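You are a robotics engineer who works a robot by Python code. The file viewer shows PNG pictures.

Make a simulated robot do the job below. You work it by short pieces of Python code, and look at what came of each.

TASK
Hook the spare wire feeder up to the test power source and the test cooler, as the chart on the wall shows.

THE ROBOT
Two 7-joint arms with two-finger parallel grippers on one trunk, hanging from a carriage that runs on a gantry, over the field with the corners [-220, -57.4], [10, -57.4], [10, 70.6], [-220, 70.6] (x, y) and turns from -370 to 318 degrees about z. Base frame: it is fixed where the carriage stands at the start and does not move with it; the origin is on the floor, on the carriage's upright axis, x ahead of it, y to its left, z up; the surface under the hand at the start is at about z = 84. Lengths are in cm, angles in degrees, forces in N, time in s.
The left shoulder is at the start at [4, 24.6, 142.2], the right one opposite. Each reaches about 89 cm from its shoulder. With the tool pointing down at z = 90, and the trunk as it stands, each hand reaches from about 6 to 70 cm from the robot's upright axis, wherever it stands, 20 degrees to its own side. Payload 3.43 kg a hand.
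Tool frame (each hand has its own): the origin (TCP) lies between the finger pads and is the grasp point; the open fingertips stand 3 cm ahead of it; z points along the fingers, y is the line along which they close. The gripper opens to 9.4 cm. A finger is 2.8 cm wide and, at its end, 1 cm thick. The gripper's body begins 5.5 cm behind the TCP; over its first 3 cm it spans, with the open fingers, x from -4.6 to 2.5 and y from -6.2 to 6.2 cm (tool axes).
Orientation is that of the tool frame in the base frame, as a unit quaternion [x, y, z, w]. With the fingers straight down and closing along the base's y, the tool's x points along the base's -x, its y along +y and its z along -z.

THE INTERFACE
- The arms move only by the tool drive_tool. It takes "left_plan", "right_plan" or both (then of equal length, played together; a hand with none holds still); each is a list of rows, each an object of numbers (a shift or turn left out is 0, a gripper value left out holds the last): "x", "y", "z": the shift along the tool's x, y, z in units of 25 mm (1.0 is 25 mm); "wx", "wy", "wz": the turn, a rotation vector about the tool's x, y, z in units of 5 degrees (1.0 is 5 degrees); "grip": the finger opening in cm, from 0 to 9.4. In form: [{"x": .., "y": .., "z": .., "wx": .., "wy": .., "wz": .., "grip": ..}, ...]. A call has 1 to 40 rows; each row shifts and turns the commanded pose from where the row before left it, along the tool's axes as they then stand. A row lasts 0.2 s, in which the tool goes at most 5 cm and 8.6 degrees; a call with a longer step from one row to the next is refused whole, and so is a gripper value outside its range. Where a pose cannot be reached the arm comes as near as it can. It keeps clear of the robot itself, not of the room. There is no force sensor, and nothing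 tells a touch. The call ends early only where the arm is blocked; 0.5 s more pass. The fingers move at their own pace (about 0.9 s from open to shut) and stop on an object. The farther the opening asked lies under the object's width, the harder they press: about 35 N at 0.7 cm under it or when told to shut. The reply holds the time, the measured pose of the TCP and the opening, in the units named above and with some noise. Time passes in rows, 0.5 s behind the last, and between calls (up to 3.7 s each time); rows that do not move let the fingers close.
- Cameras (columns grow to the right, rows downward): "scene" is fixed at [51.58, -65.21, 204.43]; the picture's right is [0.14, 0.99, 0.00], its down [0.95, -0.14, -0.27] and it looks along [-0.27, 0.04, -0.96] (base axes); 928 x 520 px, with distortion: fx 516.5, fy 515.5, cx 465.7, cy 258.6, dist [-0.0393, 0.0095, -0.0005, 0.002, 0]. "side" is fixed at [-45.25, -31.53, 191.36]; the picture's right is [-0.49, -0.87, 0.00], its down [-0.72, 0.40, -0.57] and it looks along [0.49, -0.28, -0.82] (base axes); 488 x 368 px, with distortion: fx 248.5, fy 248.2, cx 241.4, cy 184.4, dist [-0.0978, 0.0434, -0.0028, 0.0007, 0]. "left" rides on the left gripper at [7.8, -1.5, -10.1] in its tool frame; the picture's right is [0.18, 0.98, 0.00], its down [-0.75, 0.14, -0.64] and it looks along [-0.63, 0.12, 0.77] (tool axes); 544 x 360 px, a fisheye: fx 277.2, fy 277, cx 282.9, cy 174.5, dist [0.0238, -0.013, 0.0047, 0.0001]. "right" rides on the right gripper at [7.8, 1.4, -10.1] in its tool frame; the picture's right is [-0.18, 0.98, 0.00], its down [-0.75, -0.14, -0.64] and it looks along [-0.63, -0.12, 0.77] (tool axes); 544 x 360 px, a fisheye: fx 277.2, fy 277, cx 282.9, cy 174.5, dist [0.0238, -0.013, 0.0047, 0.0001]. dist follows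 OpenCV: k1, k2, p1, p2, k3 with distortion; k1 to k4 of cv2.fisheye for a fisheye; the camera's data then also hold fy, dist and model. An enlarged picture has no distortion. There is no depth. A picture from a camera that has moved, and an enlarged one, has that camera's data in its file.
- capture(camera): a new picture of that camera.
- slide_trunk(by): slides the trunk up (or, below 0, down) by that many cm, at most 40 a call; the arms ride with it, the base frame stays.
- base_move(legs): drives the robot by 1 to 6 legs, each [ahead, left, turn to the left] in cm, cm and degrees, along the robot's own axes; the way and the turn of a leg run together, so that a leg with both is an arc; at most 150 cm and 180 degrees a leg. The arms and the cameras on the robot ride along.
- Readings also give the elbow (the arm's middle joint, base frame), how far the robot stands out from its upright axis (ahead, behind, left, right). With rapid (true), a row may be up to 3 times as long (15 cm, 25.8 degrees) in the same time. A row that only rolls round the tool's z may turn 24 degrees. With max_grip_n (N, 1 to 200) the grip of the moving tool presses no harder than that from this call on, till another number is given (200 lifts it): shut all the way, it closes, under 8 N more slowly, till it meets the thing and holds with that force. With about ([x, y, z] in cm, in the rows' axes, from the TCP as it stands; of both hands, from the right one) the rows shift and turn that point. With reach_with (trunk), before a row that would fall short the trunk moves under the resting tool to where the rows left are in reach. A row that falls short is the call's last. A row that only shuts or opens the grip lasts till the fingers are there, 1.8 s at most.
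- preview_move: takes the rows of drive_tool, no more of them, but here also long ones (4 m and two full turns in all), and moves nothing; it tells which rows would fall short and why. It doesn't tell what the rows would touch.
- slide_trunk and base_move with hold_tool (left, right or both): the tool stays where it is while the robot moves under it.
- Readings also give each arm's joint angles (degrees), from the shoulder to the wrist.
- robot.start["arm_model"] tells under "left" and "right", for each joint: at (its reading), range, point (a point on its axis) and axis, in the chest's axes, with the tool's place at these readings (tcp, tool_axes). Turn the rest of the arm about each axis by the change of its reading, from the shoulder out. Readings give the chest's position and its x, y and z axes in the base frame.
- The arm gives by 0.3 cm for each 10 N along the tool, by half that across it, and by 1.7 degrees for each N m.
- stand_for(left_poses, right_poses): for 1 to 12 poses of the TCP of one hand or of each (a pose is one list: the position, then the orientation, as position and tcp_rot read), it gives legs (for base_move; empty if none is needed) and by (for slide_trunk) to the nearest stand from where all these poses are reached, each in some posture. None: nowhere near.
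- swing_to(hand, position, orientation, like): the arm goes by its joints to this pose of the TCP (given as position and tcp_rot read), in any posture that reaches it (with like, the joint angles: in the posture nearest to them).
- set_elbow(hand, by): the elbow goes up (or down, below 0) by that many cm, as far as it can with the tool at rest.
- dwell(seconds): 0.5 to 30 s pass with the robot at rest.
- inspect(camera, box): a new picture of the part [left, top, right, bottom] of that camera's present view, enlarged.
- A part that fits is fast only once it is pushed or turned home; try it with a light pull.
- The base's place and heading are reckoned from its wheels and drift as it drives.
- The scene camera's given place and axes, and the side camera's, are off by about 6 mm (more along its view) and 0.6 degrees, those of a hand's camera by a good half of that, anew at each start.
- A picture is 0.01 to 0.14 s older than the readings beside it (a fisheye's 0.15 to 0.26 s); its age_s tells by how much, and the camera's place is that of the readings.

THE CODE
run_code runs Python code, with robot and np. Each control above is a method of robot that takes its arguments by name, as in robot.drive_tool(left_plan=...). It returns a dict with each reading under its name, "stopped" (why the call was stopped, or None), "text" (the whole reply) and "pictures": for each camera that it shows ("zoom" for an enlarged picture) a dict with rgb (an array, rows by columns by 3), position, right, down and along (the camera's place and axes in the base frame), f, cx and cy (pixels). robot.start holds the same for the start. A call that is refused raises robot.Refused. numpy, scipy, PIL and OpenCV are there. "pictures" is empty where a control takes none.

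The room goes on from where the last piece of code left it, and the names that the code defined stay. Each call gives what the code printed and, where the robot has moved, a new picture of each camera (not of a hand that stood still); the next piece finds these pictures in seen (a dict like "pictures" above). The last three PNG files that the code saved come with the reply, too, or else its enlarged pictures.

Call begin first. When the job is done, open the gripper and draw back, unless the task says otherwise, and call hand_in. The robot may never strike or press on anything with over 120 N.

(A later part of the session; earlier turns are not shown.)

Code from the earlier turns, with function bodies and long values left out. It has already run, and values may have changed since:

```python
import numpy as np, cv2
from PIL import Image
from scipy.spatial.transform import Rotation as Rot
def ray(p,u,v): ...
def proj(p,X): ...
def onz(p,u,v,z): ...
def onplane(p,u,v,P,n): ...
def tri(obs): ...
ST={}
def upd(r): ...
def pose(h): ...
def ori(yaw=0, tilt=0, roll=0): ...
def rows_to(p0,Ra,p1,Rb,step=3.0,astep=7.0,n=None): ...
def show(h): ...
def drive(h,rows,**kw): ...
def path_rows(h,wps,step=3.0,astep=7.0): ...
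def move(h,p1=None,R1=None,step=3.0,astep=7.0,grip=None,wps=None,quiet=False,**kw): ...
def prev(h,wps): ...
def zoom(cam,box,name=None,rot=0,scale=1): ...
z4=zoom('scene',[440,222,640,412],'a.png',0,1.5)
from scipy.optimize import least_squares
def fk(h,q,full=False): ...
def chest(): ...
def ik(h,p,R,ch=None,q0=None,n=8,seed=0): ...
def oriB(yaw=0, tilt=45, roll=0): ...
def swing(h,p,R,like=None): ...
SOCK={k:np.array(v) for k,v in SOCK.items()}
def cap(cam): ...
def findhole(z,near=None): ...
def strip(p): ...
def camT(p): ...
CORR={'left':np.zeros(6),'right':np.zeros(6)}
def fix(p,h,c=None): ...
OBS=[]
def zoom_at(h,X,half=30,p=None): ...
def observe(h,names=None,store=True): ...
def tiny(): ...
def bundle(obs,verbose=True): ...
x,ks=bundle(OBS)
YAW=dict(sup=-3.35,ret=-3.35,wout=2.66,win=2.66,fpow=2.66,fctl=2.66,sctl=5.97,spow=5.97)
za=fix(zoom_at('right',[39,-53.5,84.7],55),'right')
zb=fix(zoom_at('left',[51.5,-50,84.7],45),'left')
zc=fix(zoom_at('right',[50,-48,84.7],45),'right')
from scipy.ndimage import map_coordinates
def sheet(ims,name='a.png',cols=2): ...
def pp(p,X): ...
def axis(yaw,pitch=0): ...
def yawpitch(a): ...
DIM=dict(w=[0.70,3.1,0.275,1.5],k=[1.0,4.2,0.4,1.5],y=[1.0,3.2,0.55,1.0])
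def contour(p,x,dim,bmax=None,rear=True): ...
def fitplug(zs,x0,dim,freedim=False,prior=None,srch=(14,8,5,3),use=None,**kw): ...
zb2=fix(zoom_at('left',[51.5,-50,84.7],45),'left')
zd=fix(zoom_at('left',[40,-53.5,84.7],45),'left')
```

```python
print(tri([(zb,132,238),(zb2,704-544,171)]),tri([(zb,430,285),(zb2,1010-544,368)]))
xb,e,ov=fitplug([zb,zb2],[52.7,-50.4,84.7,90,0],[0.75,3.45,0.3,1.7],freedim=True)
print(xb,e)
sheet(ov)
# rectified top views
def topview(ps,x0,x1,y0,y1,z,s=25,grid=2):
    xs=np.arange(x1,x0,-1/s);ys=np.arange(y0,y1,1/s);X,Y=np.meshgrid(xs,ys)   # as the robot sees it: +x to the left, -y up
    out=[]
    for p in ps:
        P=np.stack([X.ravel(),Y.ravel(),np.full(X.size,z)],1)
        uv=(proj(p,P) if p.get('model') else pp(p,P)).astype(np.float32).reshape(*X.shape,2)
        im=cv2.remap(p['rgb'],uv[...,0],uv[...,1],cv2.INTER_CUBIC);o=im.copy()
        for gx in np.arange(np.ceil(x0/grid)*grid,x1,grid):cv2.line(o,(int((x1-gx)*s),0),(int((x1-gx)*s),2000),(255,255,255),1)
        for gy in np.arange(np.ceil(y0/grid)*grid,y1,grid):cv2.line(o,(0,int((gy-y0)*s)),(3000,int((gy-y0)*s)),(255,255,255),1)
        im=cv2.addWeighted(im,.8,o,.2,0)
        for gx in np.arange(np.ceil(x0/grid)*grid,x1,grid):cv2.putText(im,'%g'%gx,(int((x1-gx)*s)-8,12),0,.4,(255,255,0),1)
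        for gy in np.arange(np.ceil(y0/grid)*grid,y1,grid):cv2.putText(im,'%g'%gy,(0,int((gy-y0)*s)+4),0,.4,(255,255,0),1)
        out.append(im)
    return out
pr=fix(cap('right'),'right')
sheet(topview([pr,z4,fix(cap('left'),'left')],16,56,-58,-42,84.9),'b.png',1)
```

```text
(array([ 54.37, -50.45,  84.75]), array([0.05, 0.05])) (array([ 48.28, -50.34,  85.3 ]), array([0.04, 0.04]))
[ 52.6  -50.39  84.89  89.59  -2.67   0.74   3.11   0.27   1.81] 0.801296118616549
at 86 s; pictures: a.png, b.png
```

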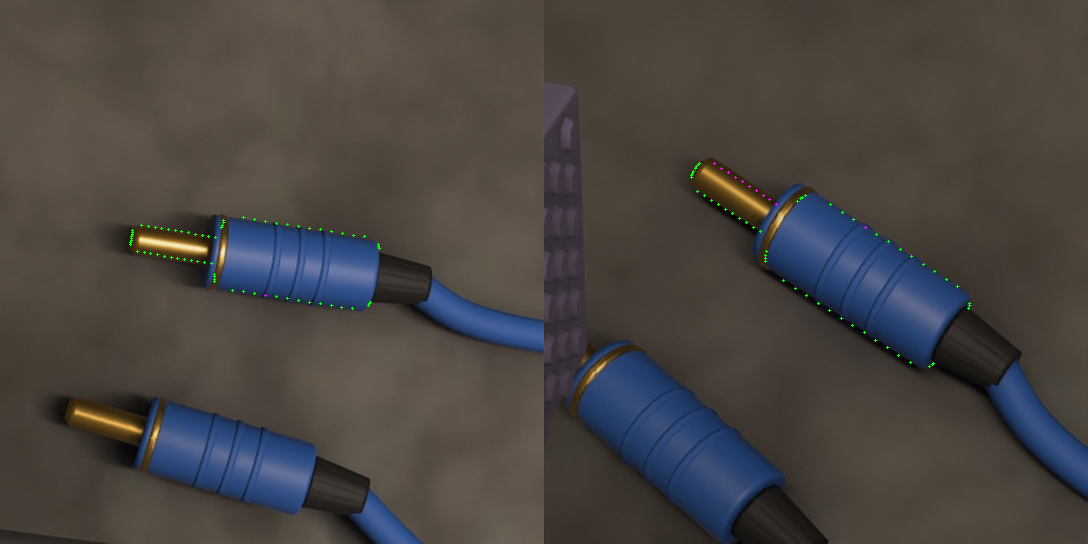

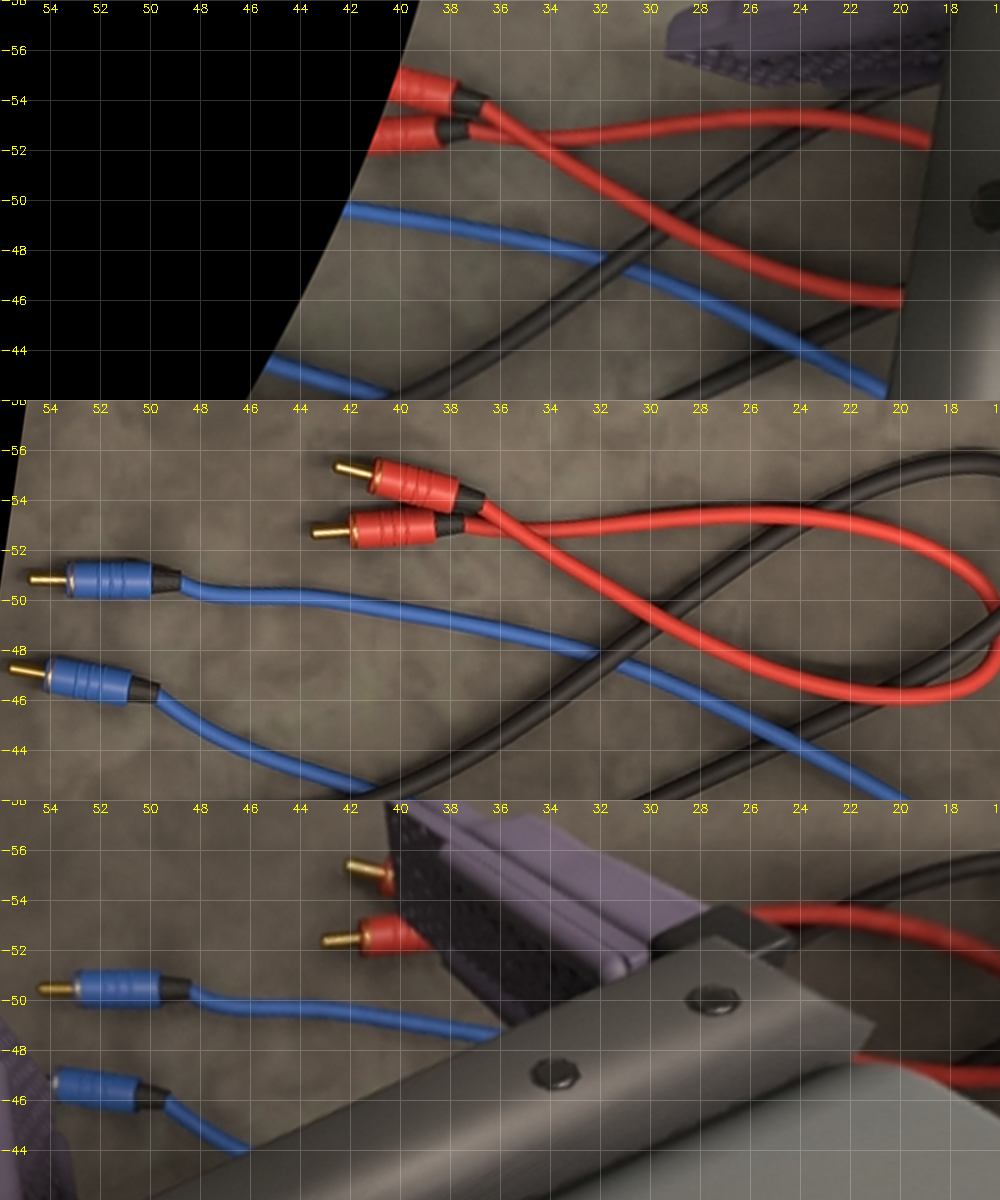

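```python
DIM['w']=[0.75,3.3,0.275,1.6];TZ=84.1
def goto(h,p,R,tol=0.06,atol=0.3,n=3,**kw):
    move(h,p,R,quiet=True,**kw)
    for i in range(n):
        q,Q=pose(h)
        if np.linalg.norm(q-p)<tol and np.degrees((Q.inv()*R).magnitude())<atol:break
        if np.linalg.norm(q-p)>1.5:print('FAR');break
        move(h,p,R,quiet=True)
    q,Q=pose(h);print(h,'at',q,'err',q-p,np.degrees((Q*R.inv()).as_rotvec()),'w',ST[h+'_width'],'j',ST[h+'_joint angles'])
def grip(h,w,**kw):
    r=upd(robot.drive_tool(**{h+'_plan':[dict(grip=w)]},**kw));print(h,'width',ST[h+'_width'],r['stopped']);return r
move('left',[58,-42,110],oriB(0,45),quiet=True)
Rg=oriB(69,15);tip=np.array([25.4,-47.5,84.7]);pg=tip-3*Rg.as_matrix()[:,2]
goto('right',pg+[0,0,3],Rg,grip=1.9)
z=fix(zoom_at('right',tip,70),'right')
im=z['rgb'].copy()
for s in(-1.4,1.4):
    for t in(-1.95,-.95,.95,1.95):
        u=pp(z,tip+Rg.apply([s,t,0]))[0];cv2.circle(im,tuple(int(a) for a in u),3,(0,255,0),-1)
sheet([im])
```

```text
right at [ 24.76 -47.16  90.59] err [ 0.08  0.06 -0.01] [ 0.02 -0.09 -0.5 ] w 1.95 j [78.7, -5.2, -110.0, 73.7, -53.8, -9.0, -78.4]
at 91 s; pictures: scene, right, left, side, a.png
```

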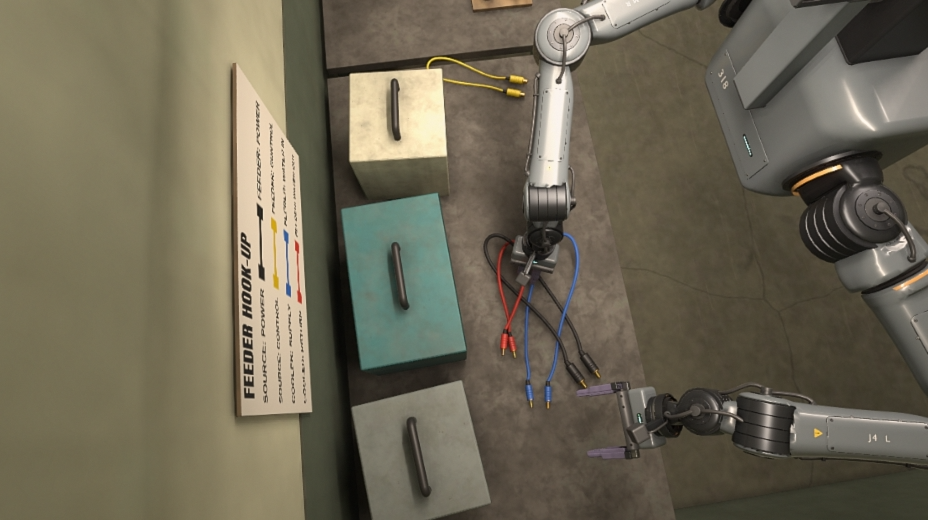

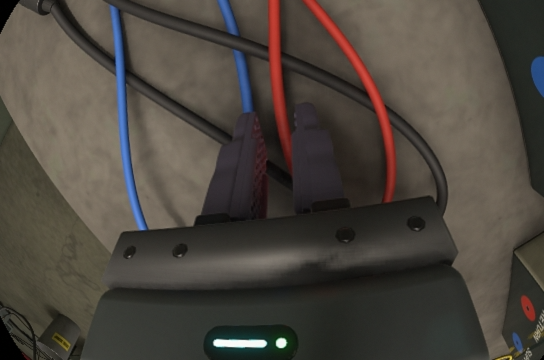

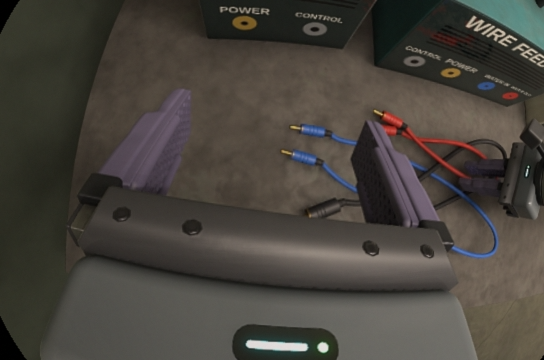

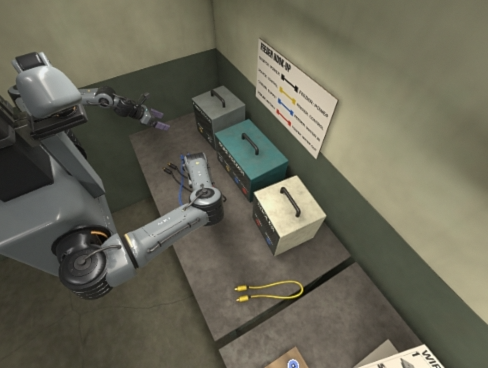

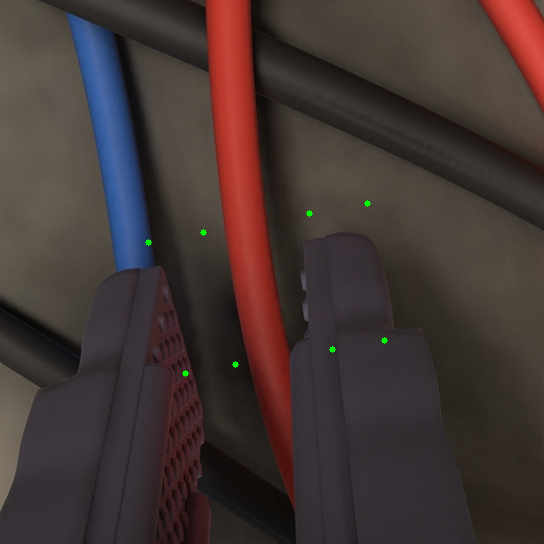

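```python
pg2=pg+Rg.apply([0,0.25,0])
goto('right',pg2,Rg,step=1.5)
grip('right',0,max_grip_n=20)
move('right',pg2+[-2,0.7,5],Rg,step=1.5)
```

```text
right at [ 24.62 -47.53  87.66] err [ 0.03 -0.07  0.06] [0.28 0.47 0.11] w 1.95 j [75.8, -7.0, -112.3, 68.4, -51.3, -8.0, -81.7]
right width 0.96 None
right [ 22.7  -46.79  92.58] x [ 0.9  -0.34  0.26] z [ 0.25 -0.09 -0.96] w 0.96 j [80.7, -0.9, -108.7, 80.4, -55.3, -9.5, -77.2] elb [-10.23, -40.8, 128.08] chest 134.62
  err [ 0.11 -0.03 -0.02] [ 0.23 -0.35  0.24]
at 96 s; pictures: scene, right, side
```

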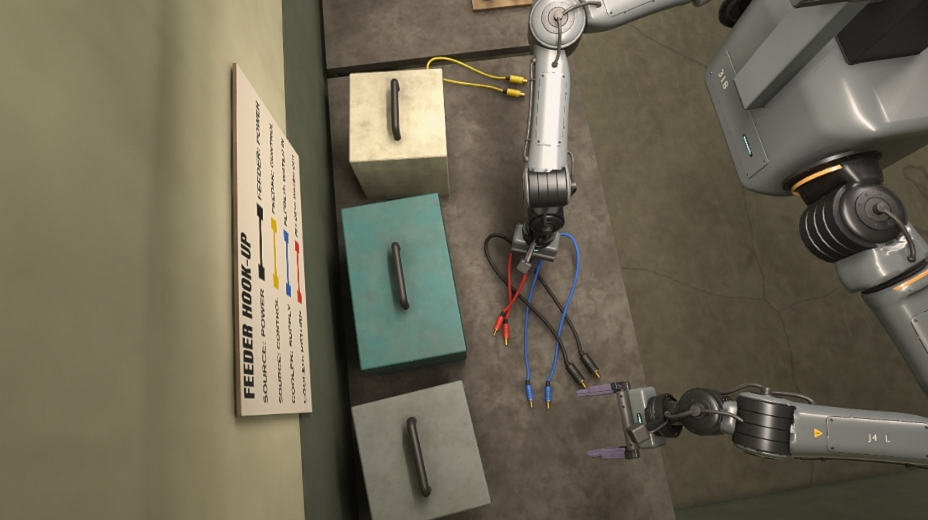

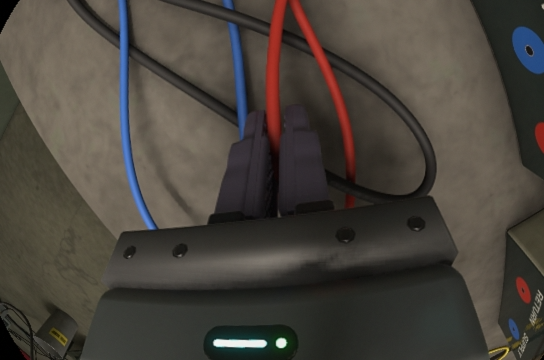

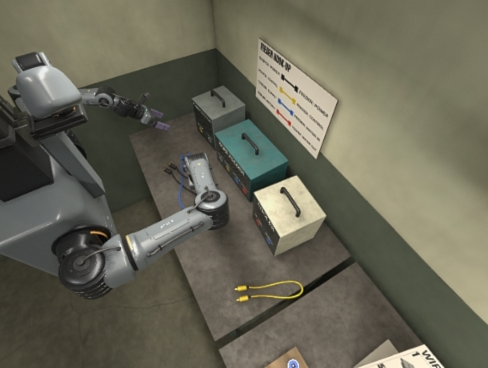

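```python
move('right',[4,-44,97],Rg,step=1.5)
z=zoom('scene',[440,120,640,412],'a.png',0,1.5)
```

```text
right [  4.07 -43.82  97.12] x [ 0.9  -0.34  0.26] z [ 0.24 -0.09 -0.97] w 0.95 j [88.5, 31.4, -110.5, 114.4, -56.1, -13.5, -78.4] elb [-29.05, -39.19, 132.39] chest 134.58
  err [0.07 0.18 0.12] [-0.13  0.18  0.17]
at 99 s; pictures: scene, right, side, a.png
```

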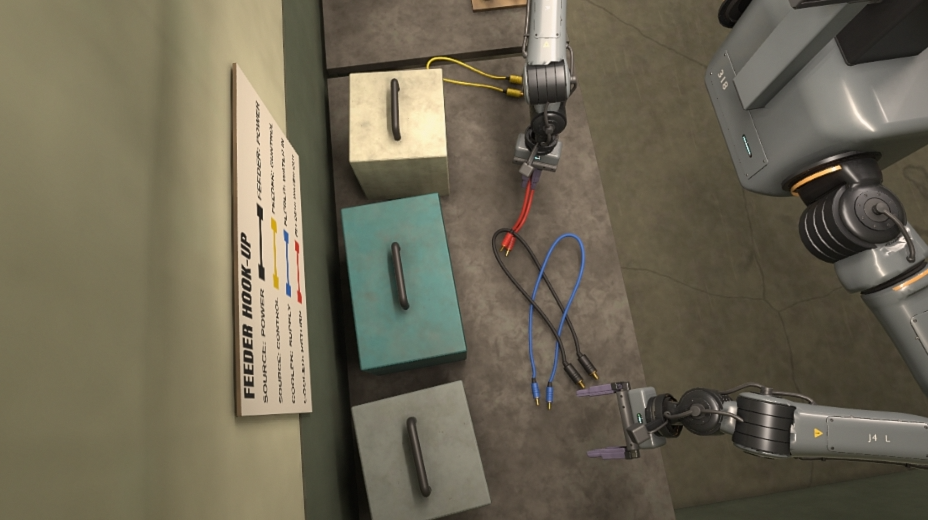

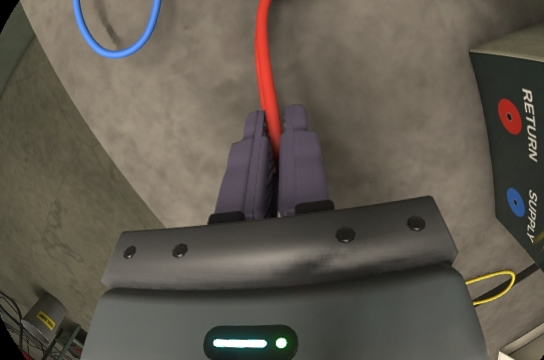

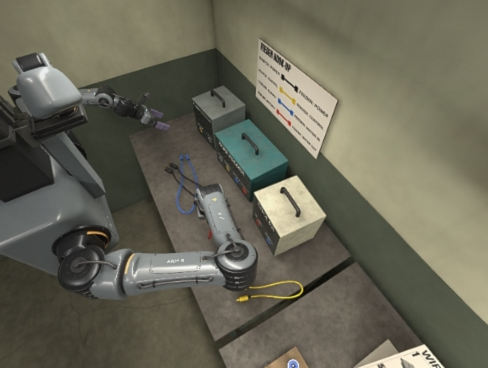

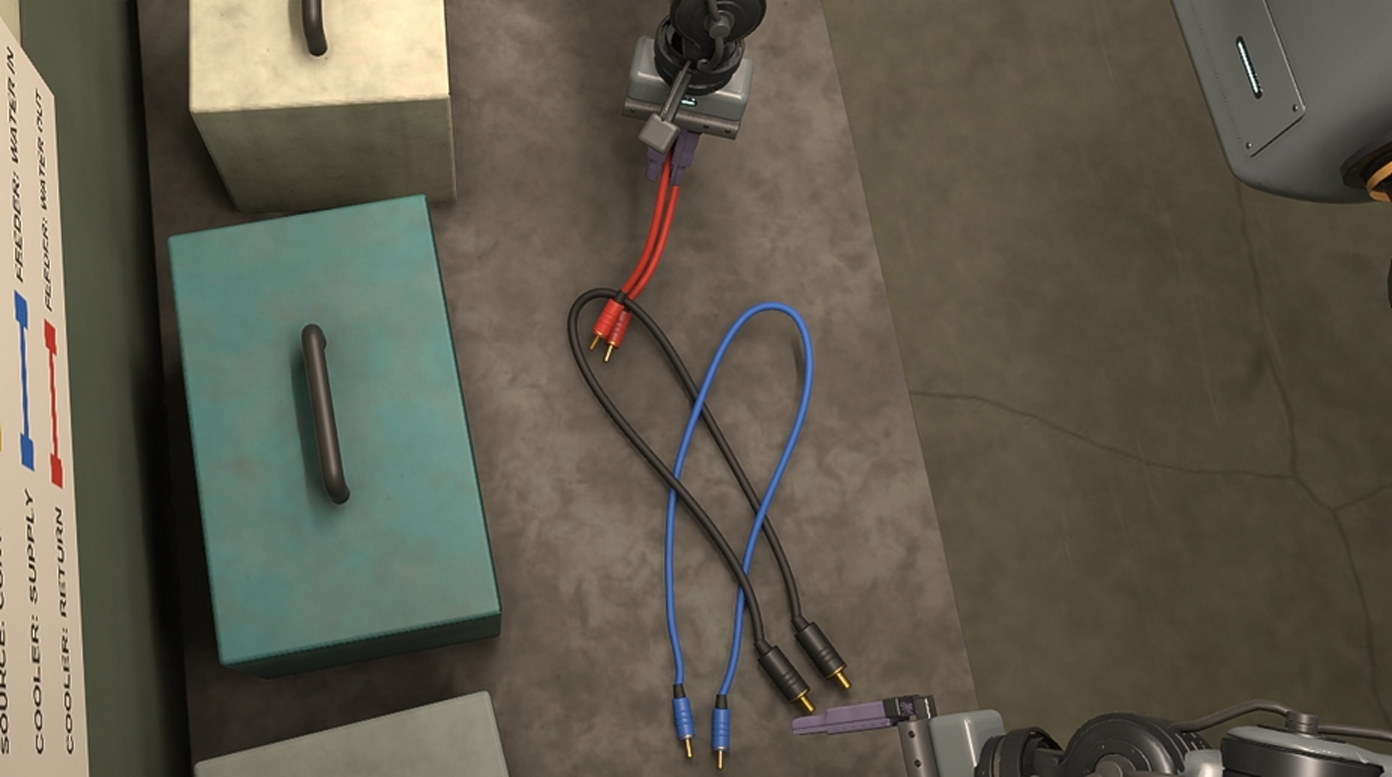

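```python
move('right',[-8,-38,99],oriB(55,15),step=1.2)
z=zoom('scene',[440,100,640,300],'a.png',0,1.2)
```

```text
right [ -8.03 -38.12  99.03] x [ 0.79 -0.55  0.26] z [ 0.22 -0.15 -0.96] w 0.95 j [93.8, 55.4, -116.0, 134.3, -56.8, -19.7, -70.9] elb [-40.88, -30.5, 134.05] chest 133.98
  err [-0.03 -0.12  0.03] [-0.27 -0.22 -0.13]
at 102 s; pictures: scene, right, side, a.png
```

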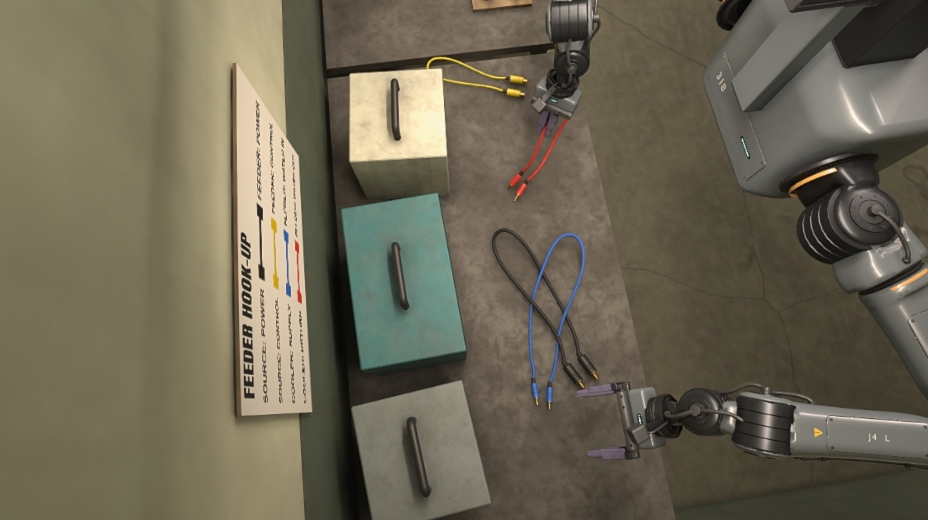

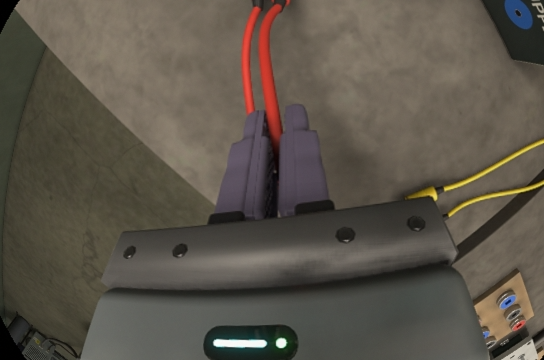

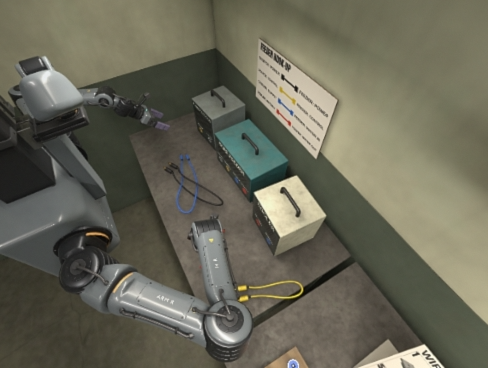

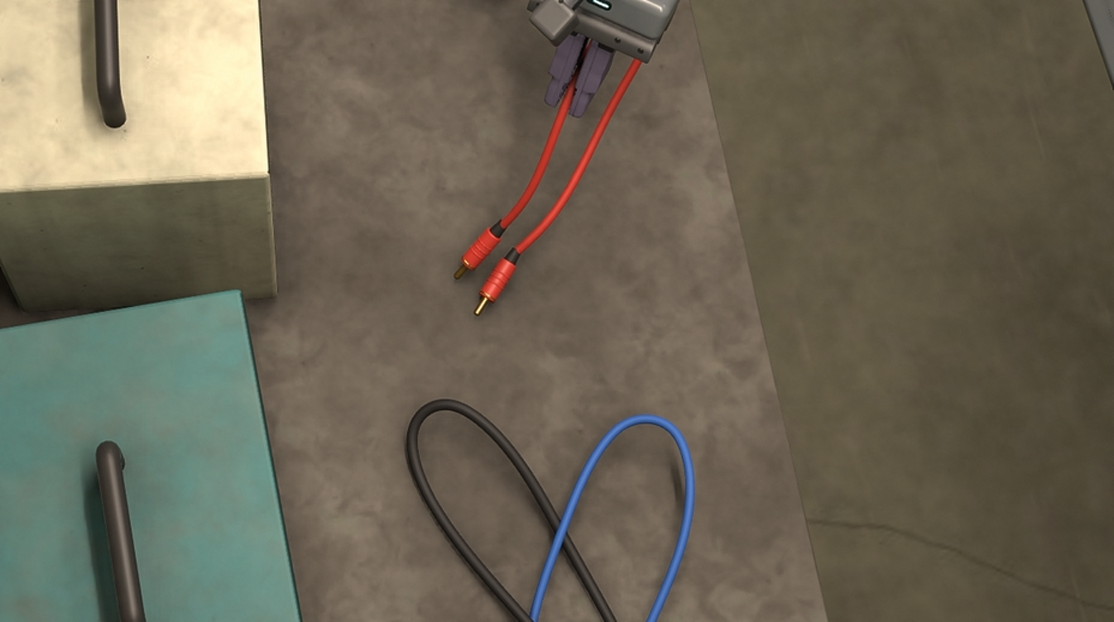

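```python
move('right',wps=[([-7,-38,96],oriB(15,15)),([-6,-38,90],oriB(8,15))],step=1.0,astep=4)
z=zoom('scene',[440,60,640,260],'a.png',0,1.2)
```

```text
right [ -6.08 -37.84  89.87] x [ 0.14 -0.96  0.25] z [ 0.03 -0.25 -0.97] w 0.96 j [80.5, 39.0, -119.1, 124.2, -59.0, -39.4, -17.3] elb [-33.12, -35.81, 127.61] chest 134.05
  err [-0.08  0.16 -0.13] [0.24 0.18 0.08]
at 110 s; pictures: scene, right, side, a.png
```

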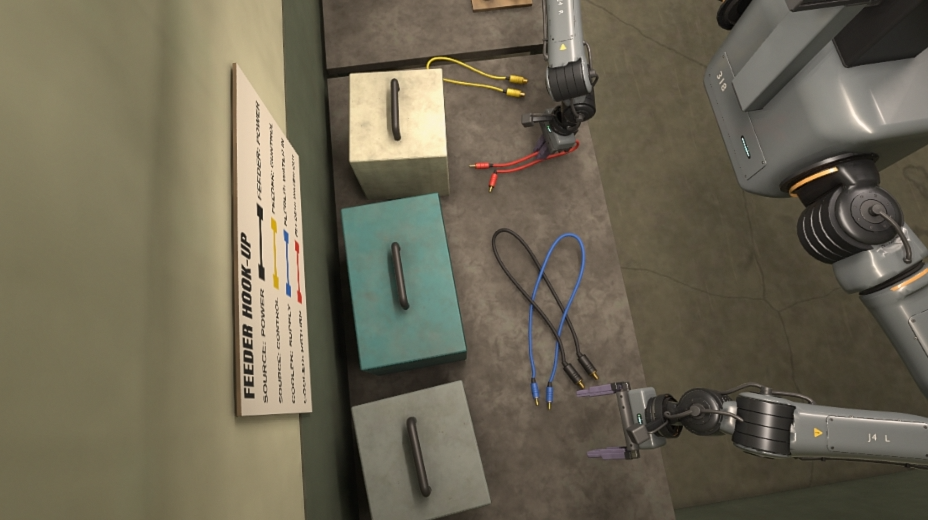

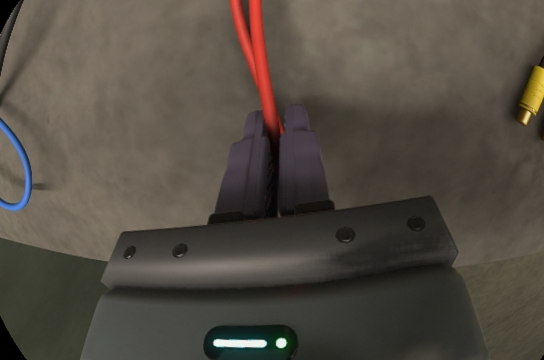

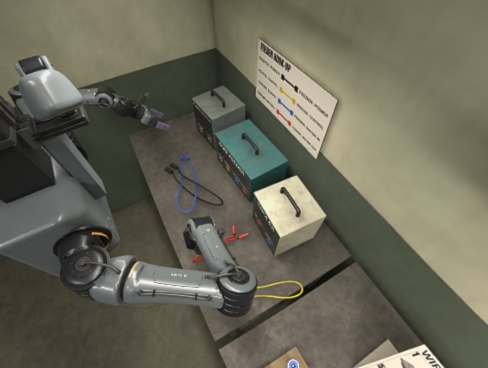

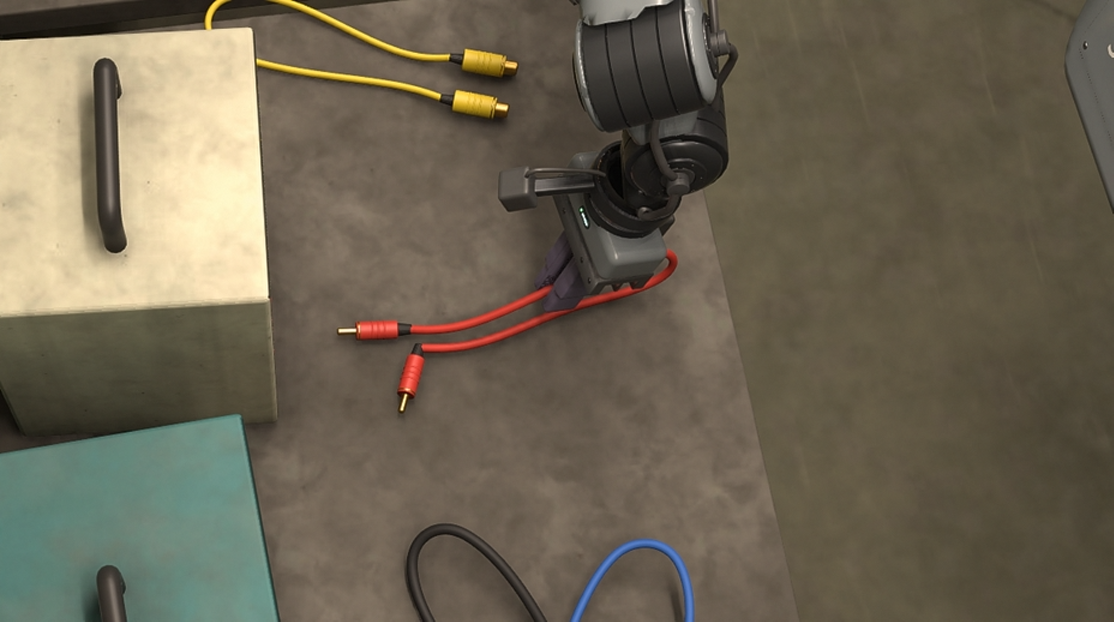

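```python
move('right',[-6.5,-38,89.3],oriB(0,15),step=1.0,astep=3,quiet=True)
grip('right',4.0,max_grip_n=200)
move('right',wps=[([-6.5,-38,95],None),([-3,-49,95],oriB(0,42))])
robot.dwell(seconds=.5)
z=fix(zoom_at('right',[-2,-53,84.85],75),'right')
sheet([z]+topview([z],-10,6,-60,-44,84.85,34))
```

```text
right width 4.03 None
right [ -2.94 -48.92  94.99] x [-0.01 -0.74  0.67] z [ 0.   -0.67 -0.74] w 4.03 j [84.0, 31.0, -118.8, 118.5, -58.9, -61.1, -6.3] elb [-29.31, -38.58, 129.43] chest 134.09
  err [ 0.06  0.08 -0.01] [-0.1  -0.27 -0.24]
at 114 s; pictures: scene, right, side, a.png
```

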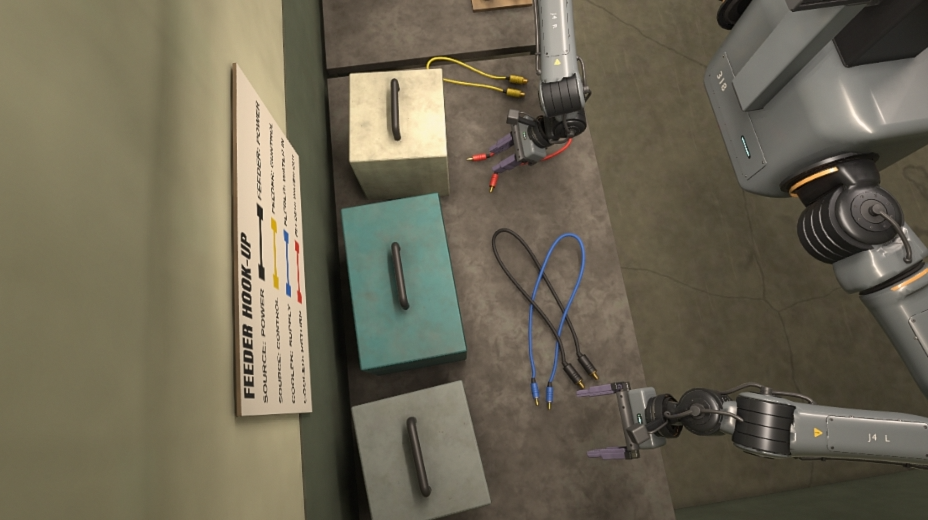

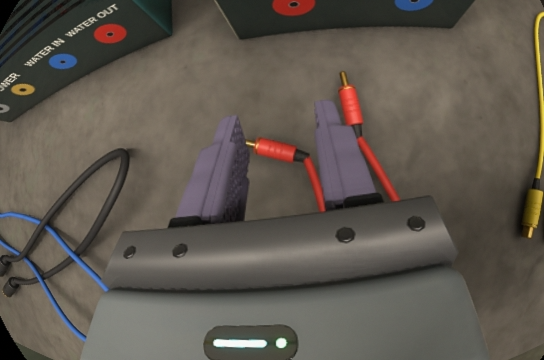

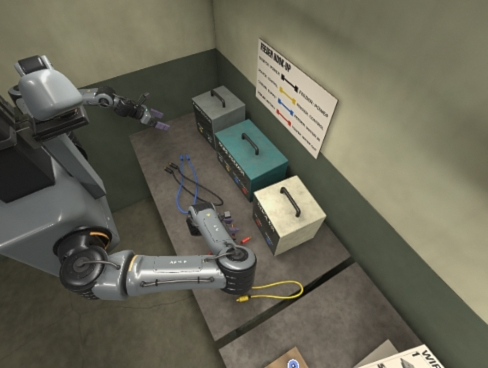

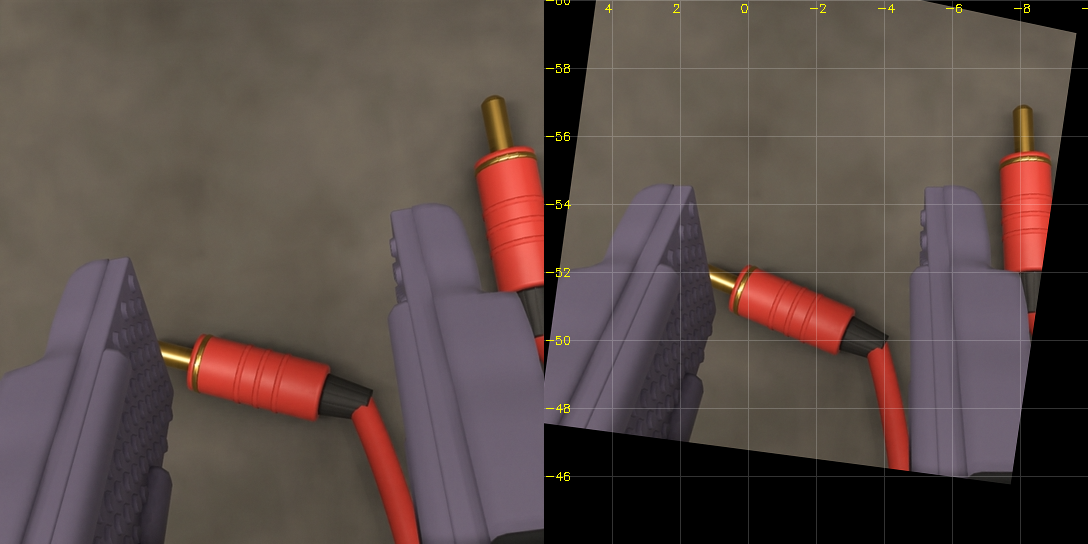

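```python
CT={}
for h in('left','right'):
    v=[];w=[]
    for o in OBS:
        if o['h']==h:
            P,R=o['tcp'];cp,cR=camT(fix(o['p'],h));v.append(R.inv().apply(cp-P));w.append((R.inv()*cR).as_rotvec())
    CT[h]=(np.mean(v,0),Rot.from_rotvec(np.mean(w,0)));print(h,CT[h][0],np.std(v,0),np.degrees(np.std(w,0)))
def tool_of(p,h):
    cp,cR=camT(p);R=cR*CT[h][1].inv();return cp-R.apply(CT[h][0]),R
def look_pose(h,X,yaw,elev,dist,off=16,roll=0):
    # camera looks along heading yaw, elev degrees down; target lies off degrees under the tool's z
    R=oriB(yaw,90-(elev-off),roll)
    cam=np.array(X)-dist*axis(yaw,-elev)
    return cam-R.apply(CT[h][0]),R
def plug_on_table(h,F,yaw,typ,half=60,**kw):
    z=fix(zoom_at(h,np.array(F)-axis(yaw)*0.8,half),h);zz=TZ+DIM[typ][0]
    x,e,ov=fitplug([z],[F[0],F[1],zz,yaw,0],DIM[typ],prior=lambda v:[(v[2]-zz)/0.01,v[4]/0.2],**kw)
    print('plug',x[:5],'res',round(e,2));return x[:5],ov[0],z
goto('right',[-8.1,-51,92],oriB(1,42))
xr,ov,zr=plug_on_table('right',[-8.1,-55.3,84.85],1,'w')
P,R=tool_of(zr,'right');w=ST['right_width']/2
for s in(-1.4,1.4):
    for t in(-w-1,-w,w,w+1):
        u=pp(zr,P+R.apply([s,t,3]))[0];cv2.circle(ov,tuple(int(a) for a in u),2,(0,255,255),-1)
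sheet([ov])
lp=look_pose('left',[-6,-58,87],-66,35,31);print(lp[0],lp[1].as_matrix()[:,2]);print(ik('left',*lp,n=4)[:2])
prev('left',[([30,-42,105],oriB(-30,60)),lp])
```

```text
left [  7.47  -1.09 -10.29] [0.06 0.06 0.08] [0.15 0.1  0.15]
right [  7.86   1.59 -10.33] [0.09 0.07 0.08] [0.08 0.11 0.11]
right at [ -7.91 -51.09  92.02] err [ 0.19 -0.09  0.02] [ 0.44  0.17 -0.11] w 4.03 j [83.6, 41.5, -126.0, 115.9, -29.9, -58.4, -36.2]
plug [ -8.06 -55.29  84.85   1.7    0.09] res 0.5
[ 10.09 -49.64  94.37] [-0.86 -0.38 -0.33]
[(43, array([  47.,   41.,  -90.,   99.,   -0.,    4., -129.]), array([ 55., -25., 116.])), (43, array([  47.,   41.,  -90.,   99.,    0.,    4., -129.]), array([ 55., -25., 116.]))]
every row is in reach
at 117 s; pictures: scene, right, side, a.png
```

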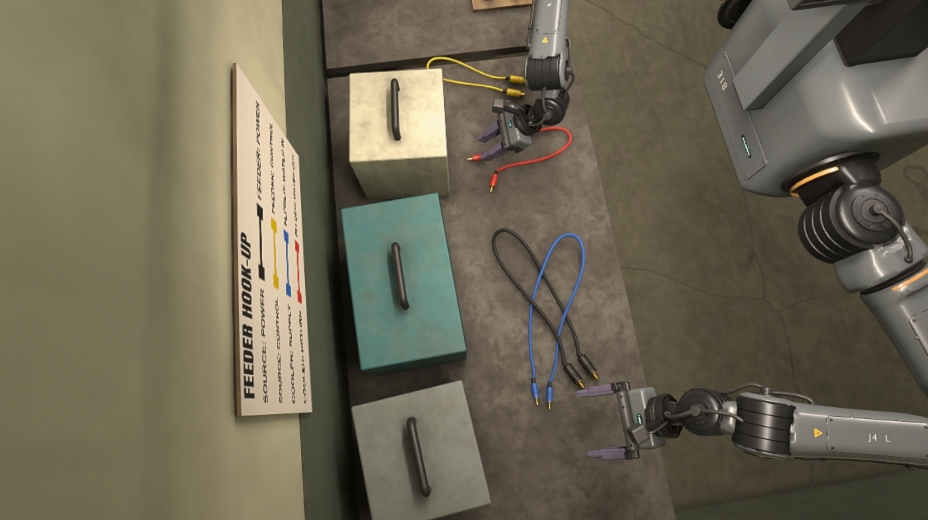

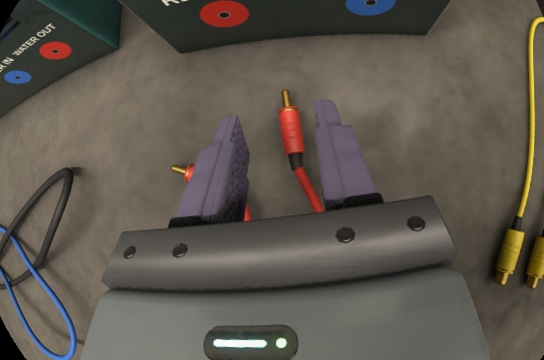

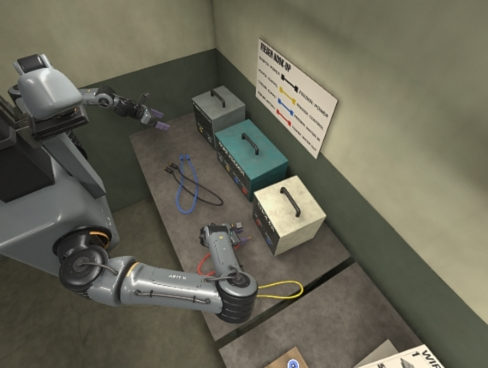

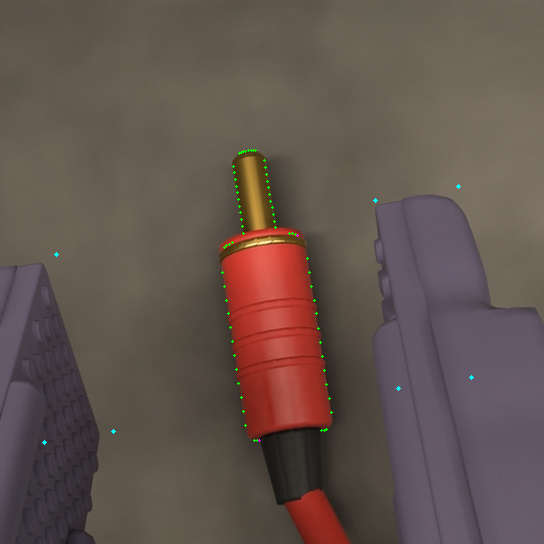

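```python
move('left',wps=[([30,-42,105],oriB(-30,60)),lp])
def grasp_pose(x,tilt=42,back=0.5,clear=0.1,roll=0):
    a=axis(x[3]);R=oriB(x[3],tilt);t=np.radians(tilt)
    fwd=1.4*np.cos(t)+3*np.sin(t);low=3*np.cos(t)+1.4*np.sin(t)
    p=np.array(x[:3])-a*(back+fwd);p[2]=TZ+clear+low
    return p,R
pg,Rg=grasp_pose(xr);print(pg)
goto('right',pg+[0,0,0.8],Rg,step=1.5,grip=3.2,n=1)
z1=fix(zoom_at('left',xr[:3]+[0,2,1],30),'left');z2=fix(zoom_at('right',xr[:3],70),'right');z3=fix(zoom('left',[150,0,400,150]),'left')
P,R=tool_of(z2,'right');w=ST['right_width']/2;im=z1['rgb'].copy()
for s in(-1.4,1.4):
    for t in(-w-1,-w,w,w+1):
        u=pp(z1,P+R.apply([s,t,3]))[0];cv2.circle(im,tuple(int(a) for a in u),2,(0,255,255),-1)
sheet([im,z2,z3])
```

```text
left [ 10.14 -49.96  94.44] x [-0.29 -0.13  0.95] z [-0.86 -0.39 -0.32] w 9.4 j [65.9, 37.3, -118.1, 97.7, 19.3, 2.6, -116.8] elb [53.21, -30.46, 121.28] chest 134.48
  err [ 0.05 -0.32  0.07] [-0.29  0.29  0.14]
[ -8.17 -51.75  87.37]
right at [ -8.3  -51.88  88.27] err [-0.13 -0.13  0.1 ] [-0.02 -0.1   0.08] w 3.17 j [77.0, 42.2, -126.2, 110.0, -14.9, -57.2, -50.8]
at 122 s; pictures: scene, right, left, side, a.png
```

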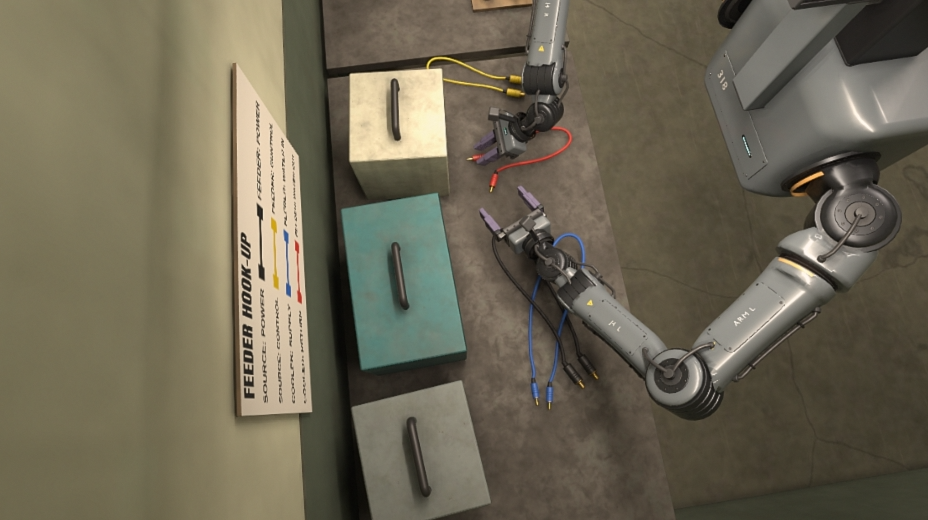

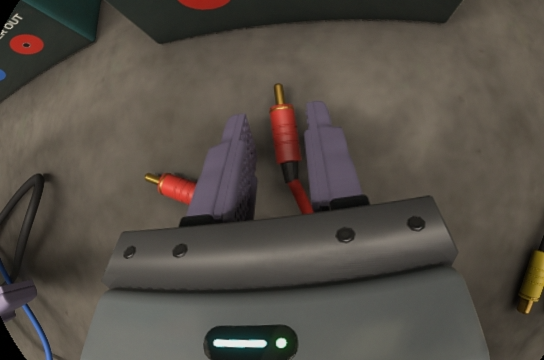

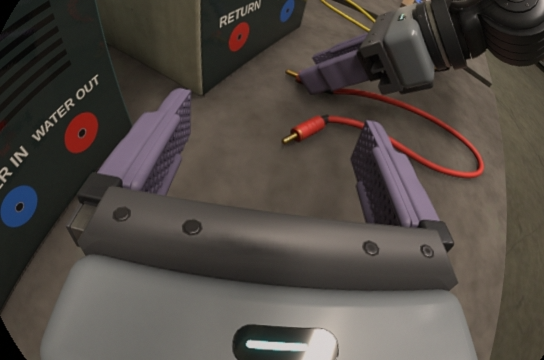

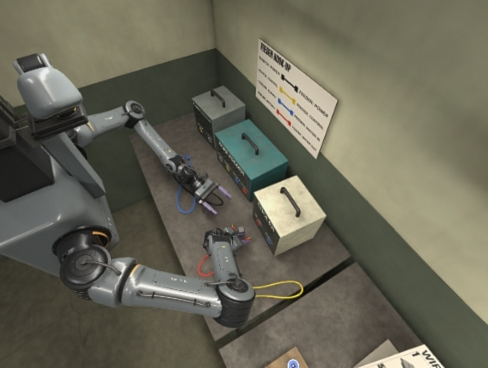

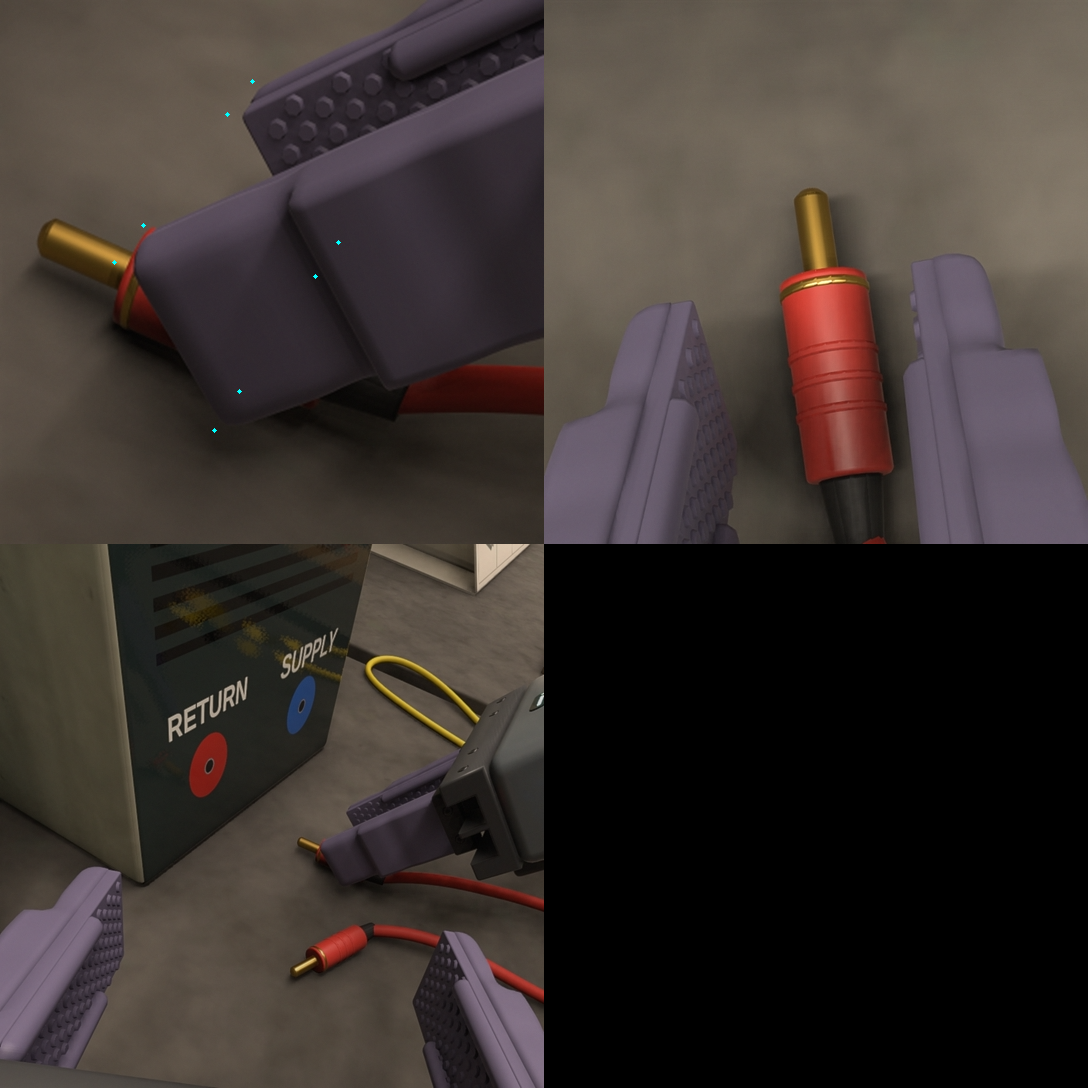

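```python
def rel(h,d,step=1.0,rv=None,**kw):
    P,R=pose(h);Q=R if rv is None else Rot.from_rotvec(np.radians(rv))*R
    return drive(h,rows_to(P,R,P+np.array(d),Q,step,4),**kw)
P,R=tool_of(z2,'right');print(P)
rel('right',pg+[0,-0.1,-0.08]-P,0.5);print(pose('right')[0],tool_of(fix(cap('right'),'right'),'right')[0])
grip('right',0)
Pg,Rg_=tool_of(fix(cap('right'),'right'),'right')
Ft=Rg_.inv().apply(xr[:3]-Pg);at=Rg_.inv().apply(axis(xr[3]));print(Ft,at)
Ft[1]=0
def plug_target(k,gap,typ,Ft,at,tilt=42,dyaw=0):
    # tool pose that puts the pin tip gap cm before socket k, on its axis
    n=axis(YAW[k]);R=oriB(YAW[k],tilt)
    a=R.apply(at);R=Rot.align_vectors([n],[a])[0]*R
    F=SOCK[k]-n*(gap+DIM[typ][3])
    return F-R.apply(Ft),R
at=oriB(0,42).inv().apply(axis(0))
pt,Rt=plug_target('ret',2.5,'w',Ft,at)
move('right',wps=[(Pg+[0,0,4],None),(pt,Rt)],step=1.5)
robot.dwell(seconds=.5)
def views(hs,X,halfs):
    return [fix(zoom_at(h,X,hf),h) for h,hf in zip(hs,halfs)]
zs=views(['right','left'],SOCK['ret']-axis(YAW['ret'])*3,[75,40])
P,R=tool_of(zs[0],'right');x0=np.r_[P+R.apply(Ft),yawpitch(R.apply(at))];print(x0)
xh,e,ov=fitplug(zs,x0,DIM['w'],use=[[0,1,2,3,4],[1,2]]);print(xh[:5],e)
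sheet(ov)
```

```text
[ -8.25 -51.94  88.33]
[ -8.23 -51.81  87.35] [ -8.24 -51.93  87.36]
right width 1.33 None
[ 0.82 -0.06  4.12] [0.74 0.   0.67]
right [ -4.4  -54.06  91.68] x [-0.04 -0.74  0.67] z [-0.05 -0.67 -0.74] w 1.33 j [71.3, 37.1, -108.0, 107.2, -42.2, -61.7, -33.7] elb [-32.18, -35.45, 123.82] chest 134.34
  err [0.12 0.19 0.06] [-0.27  0.39 -0.18]
[ -4.68 -57.46  89.18  -3.26   0.27]
[ -4.59 -57.6   89.19  -2.74   0.3 ] 0.4670898834939547
at 126 s; pictures: scene, right, side, a.png
```

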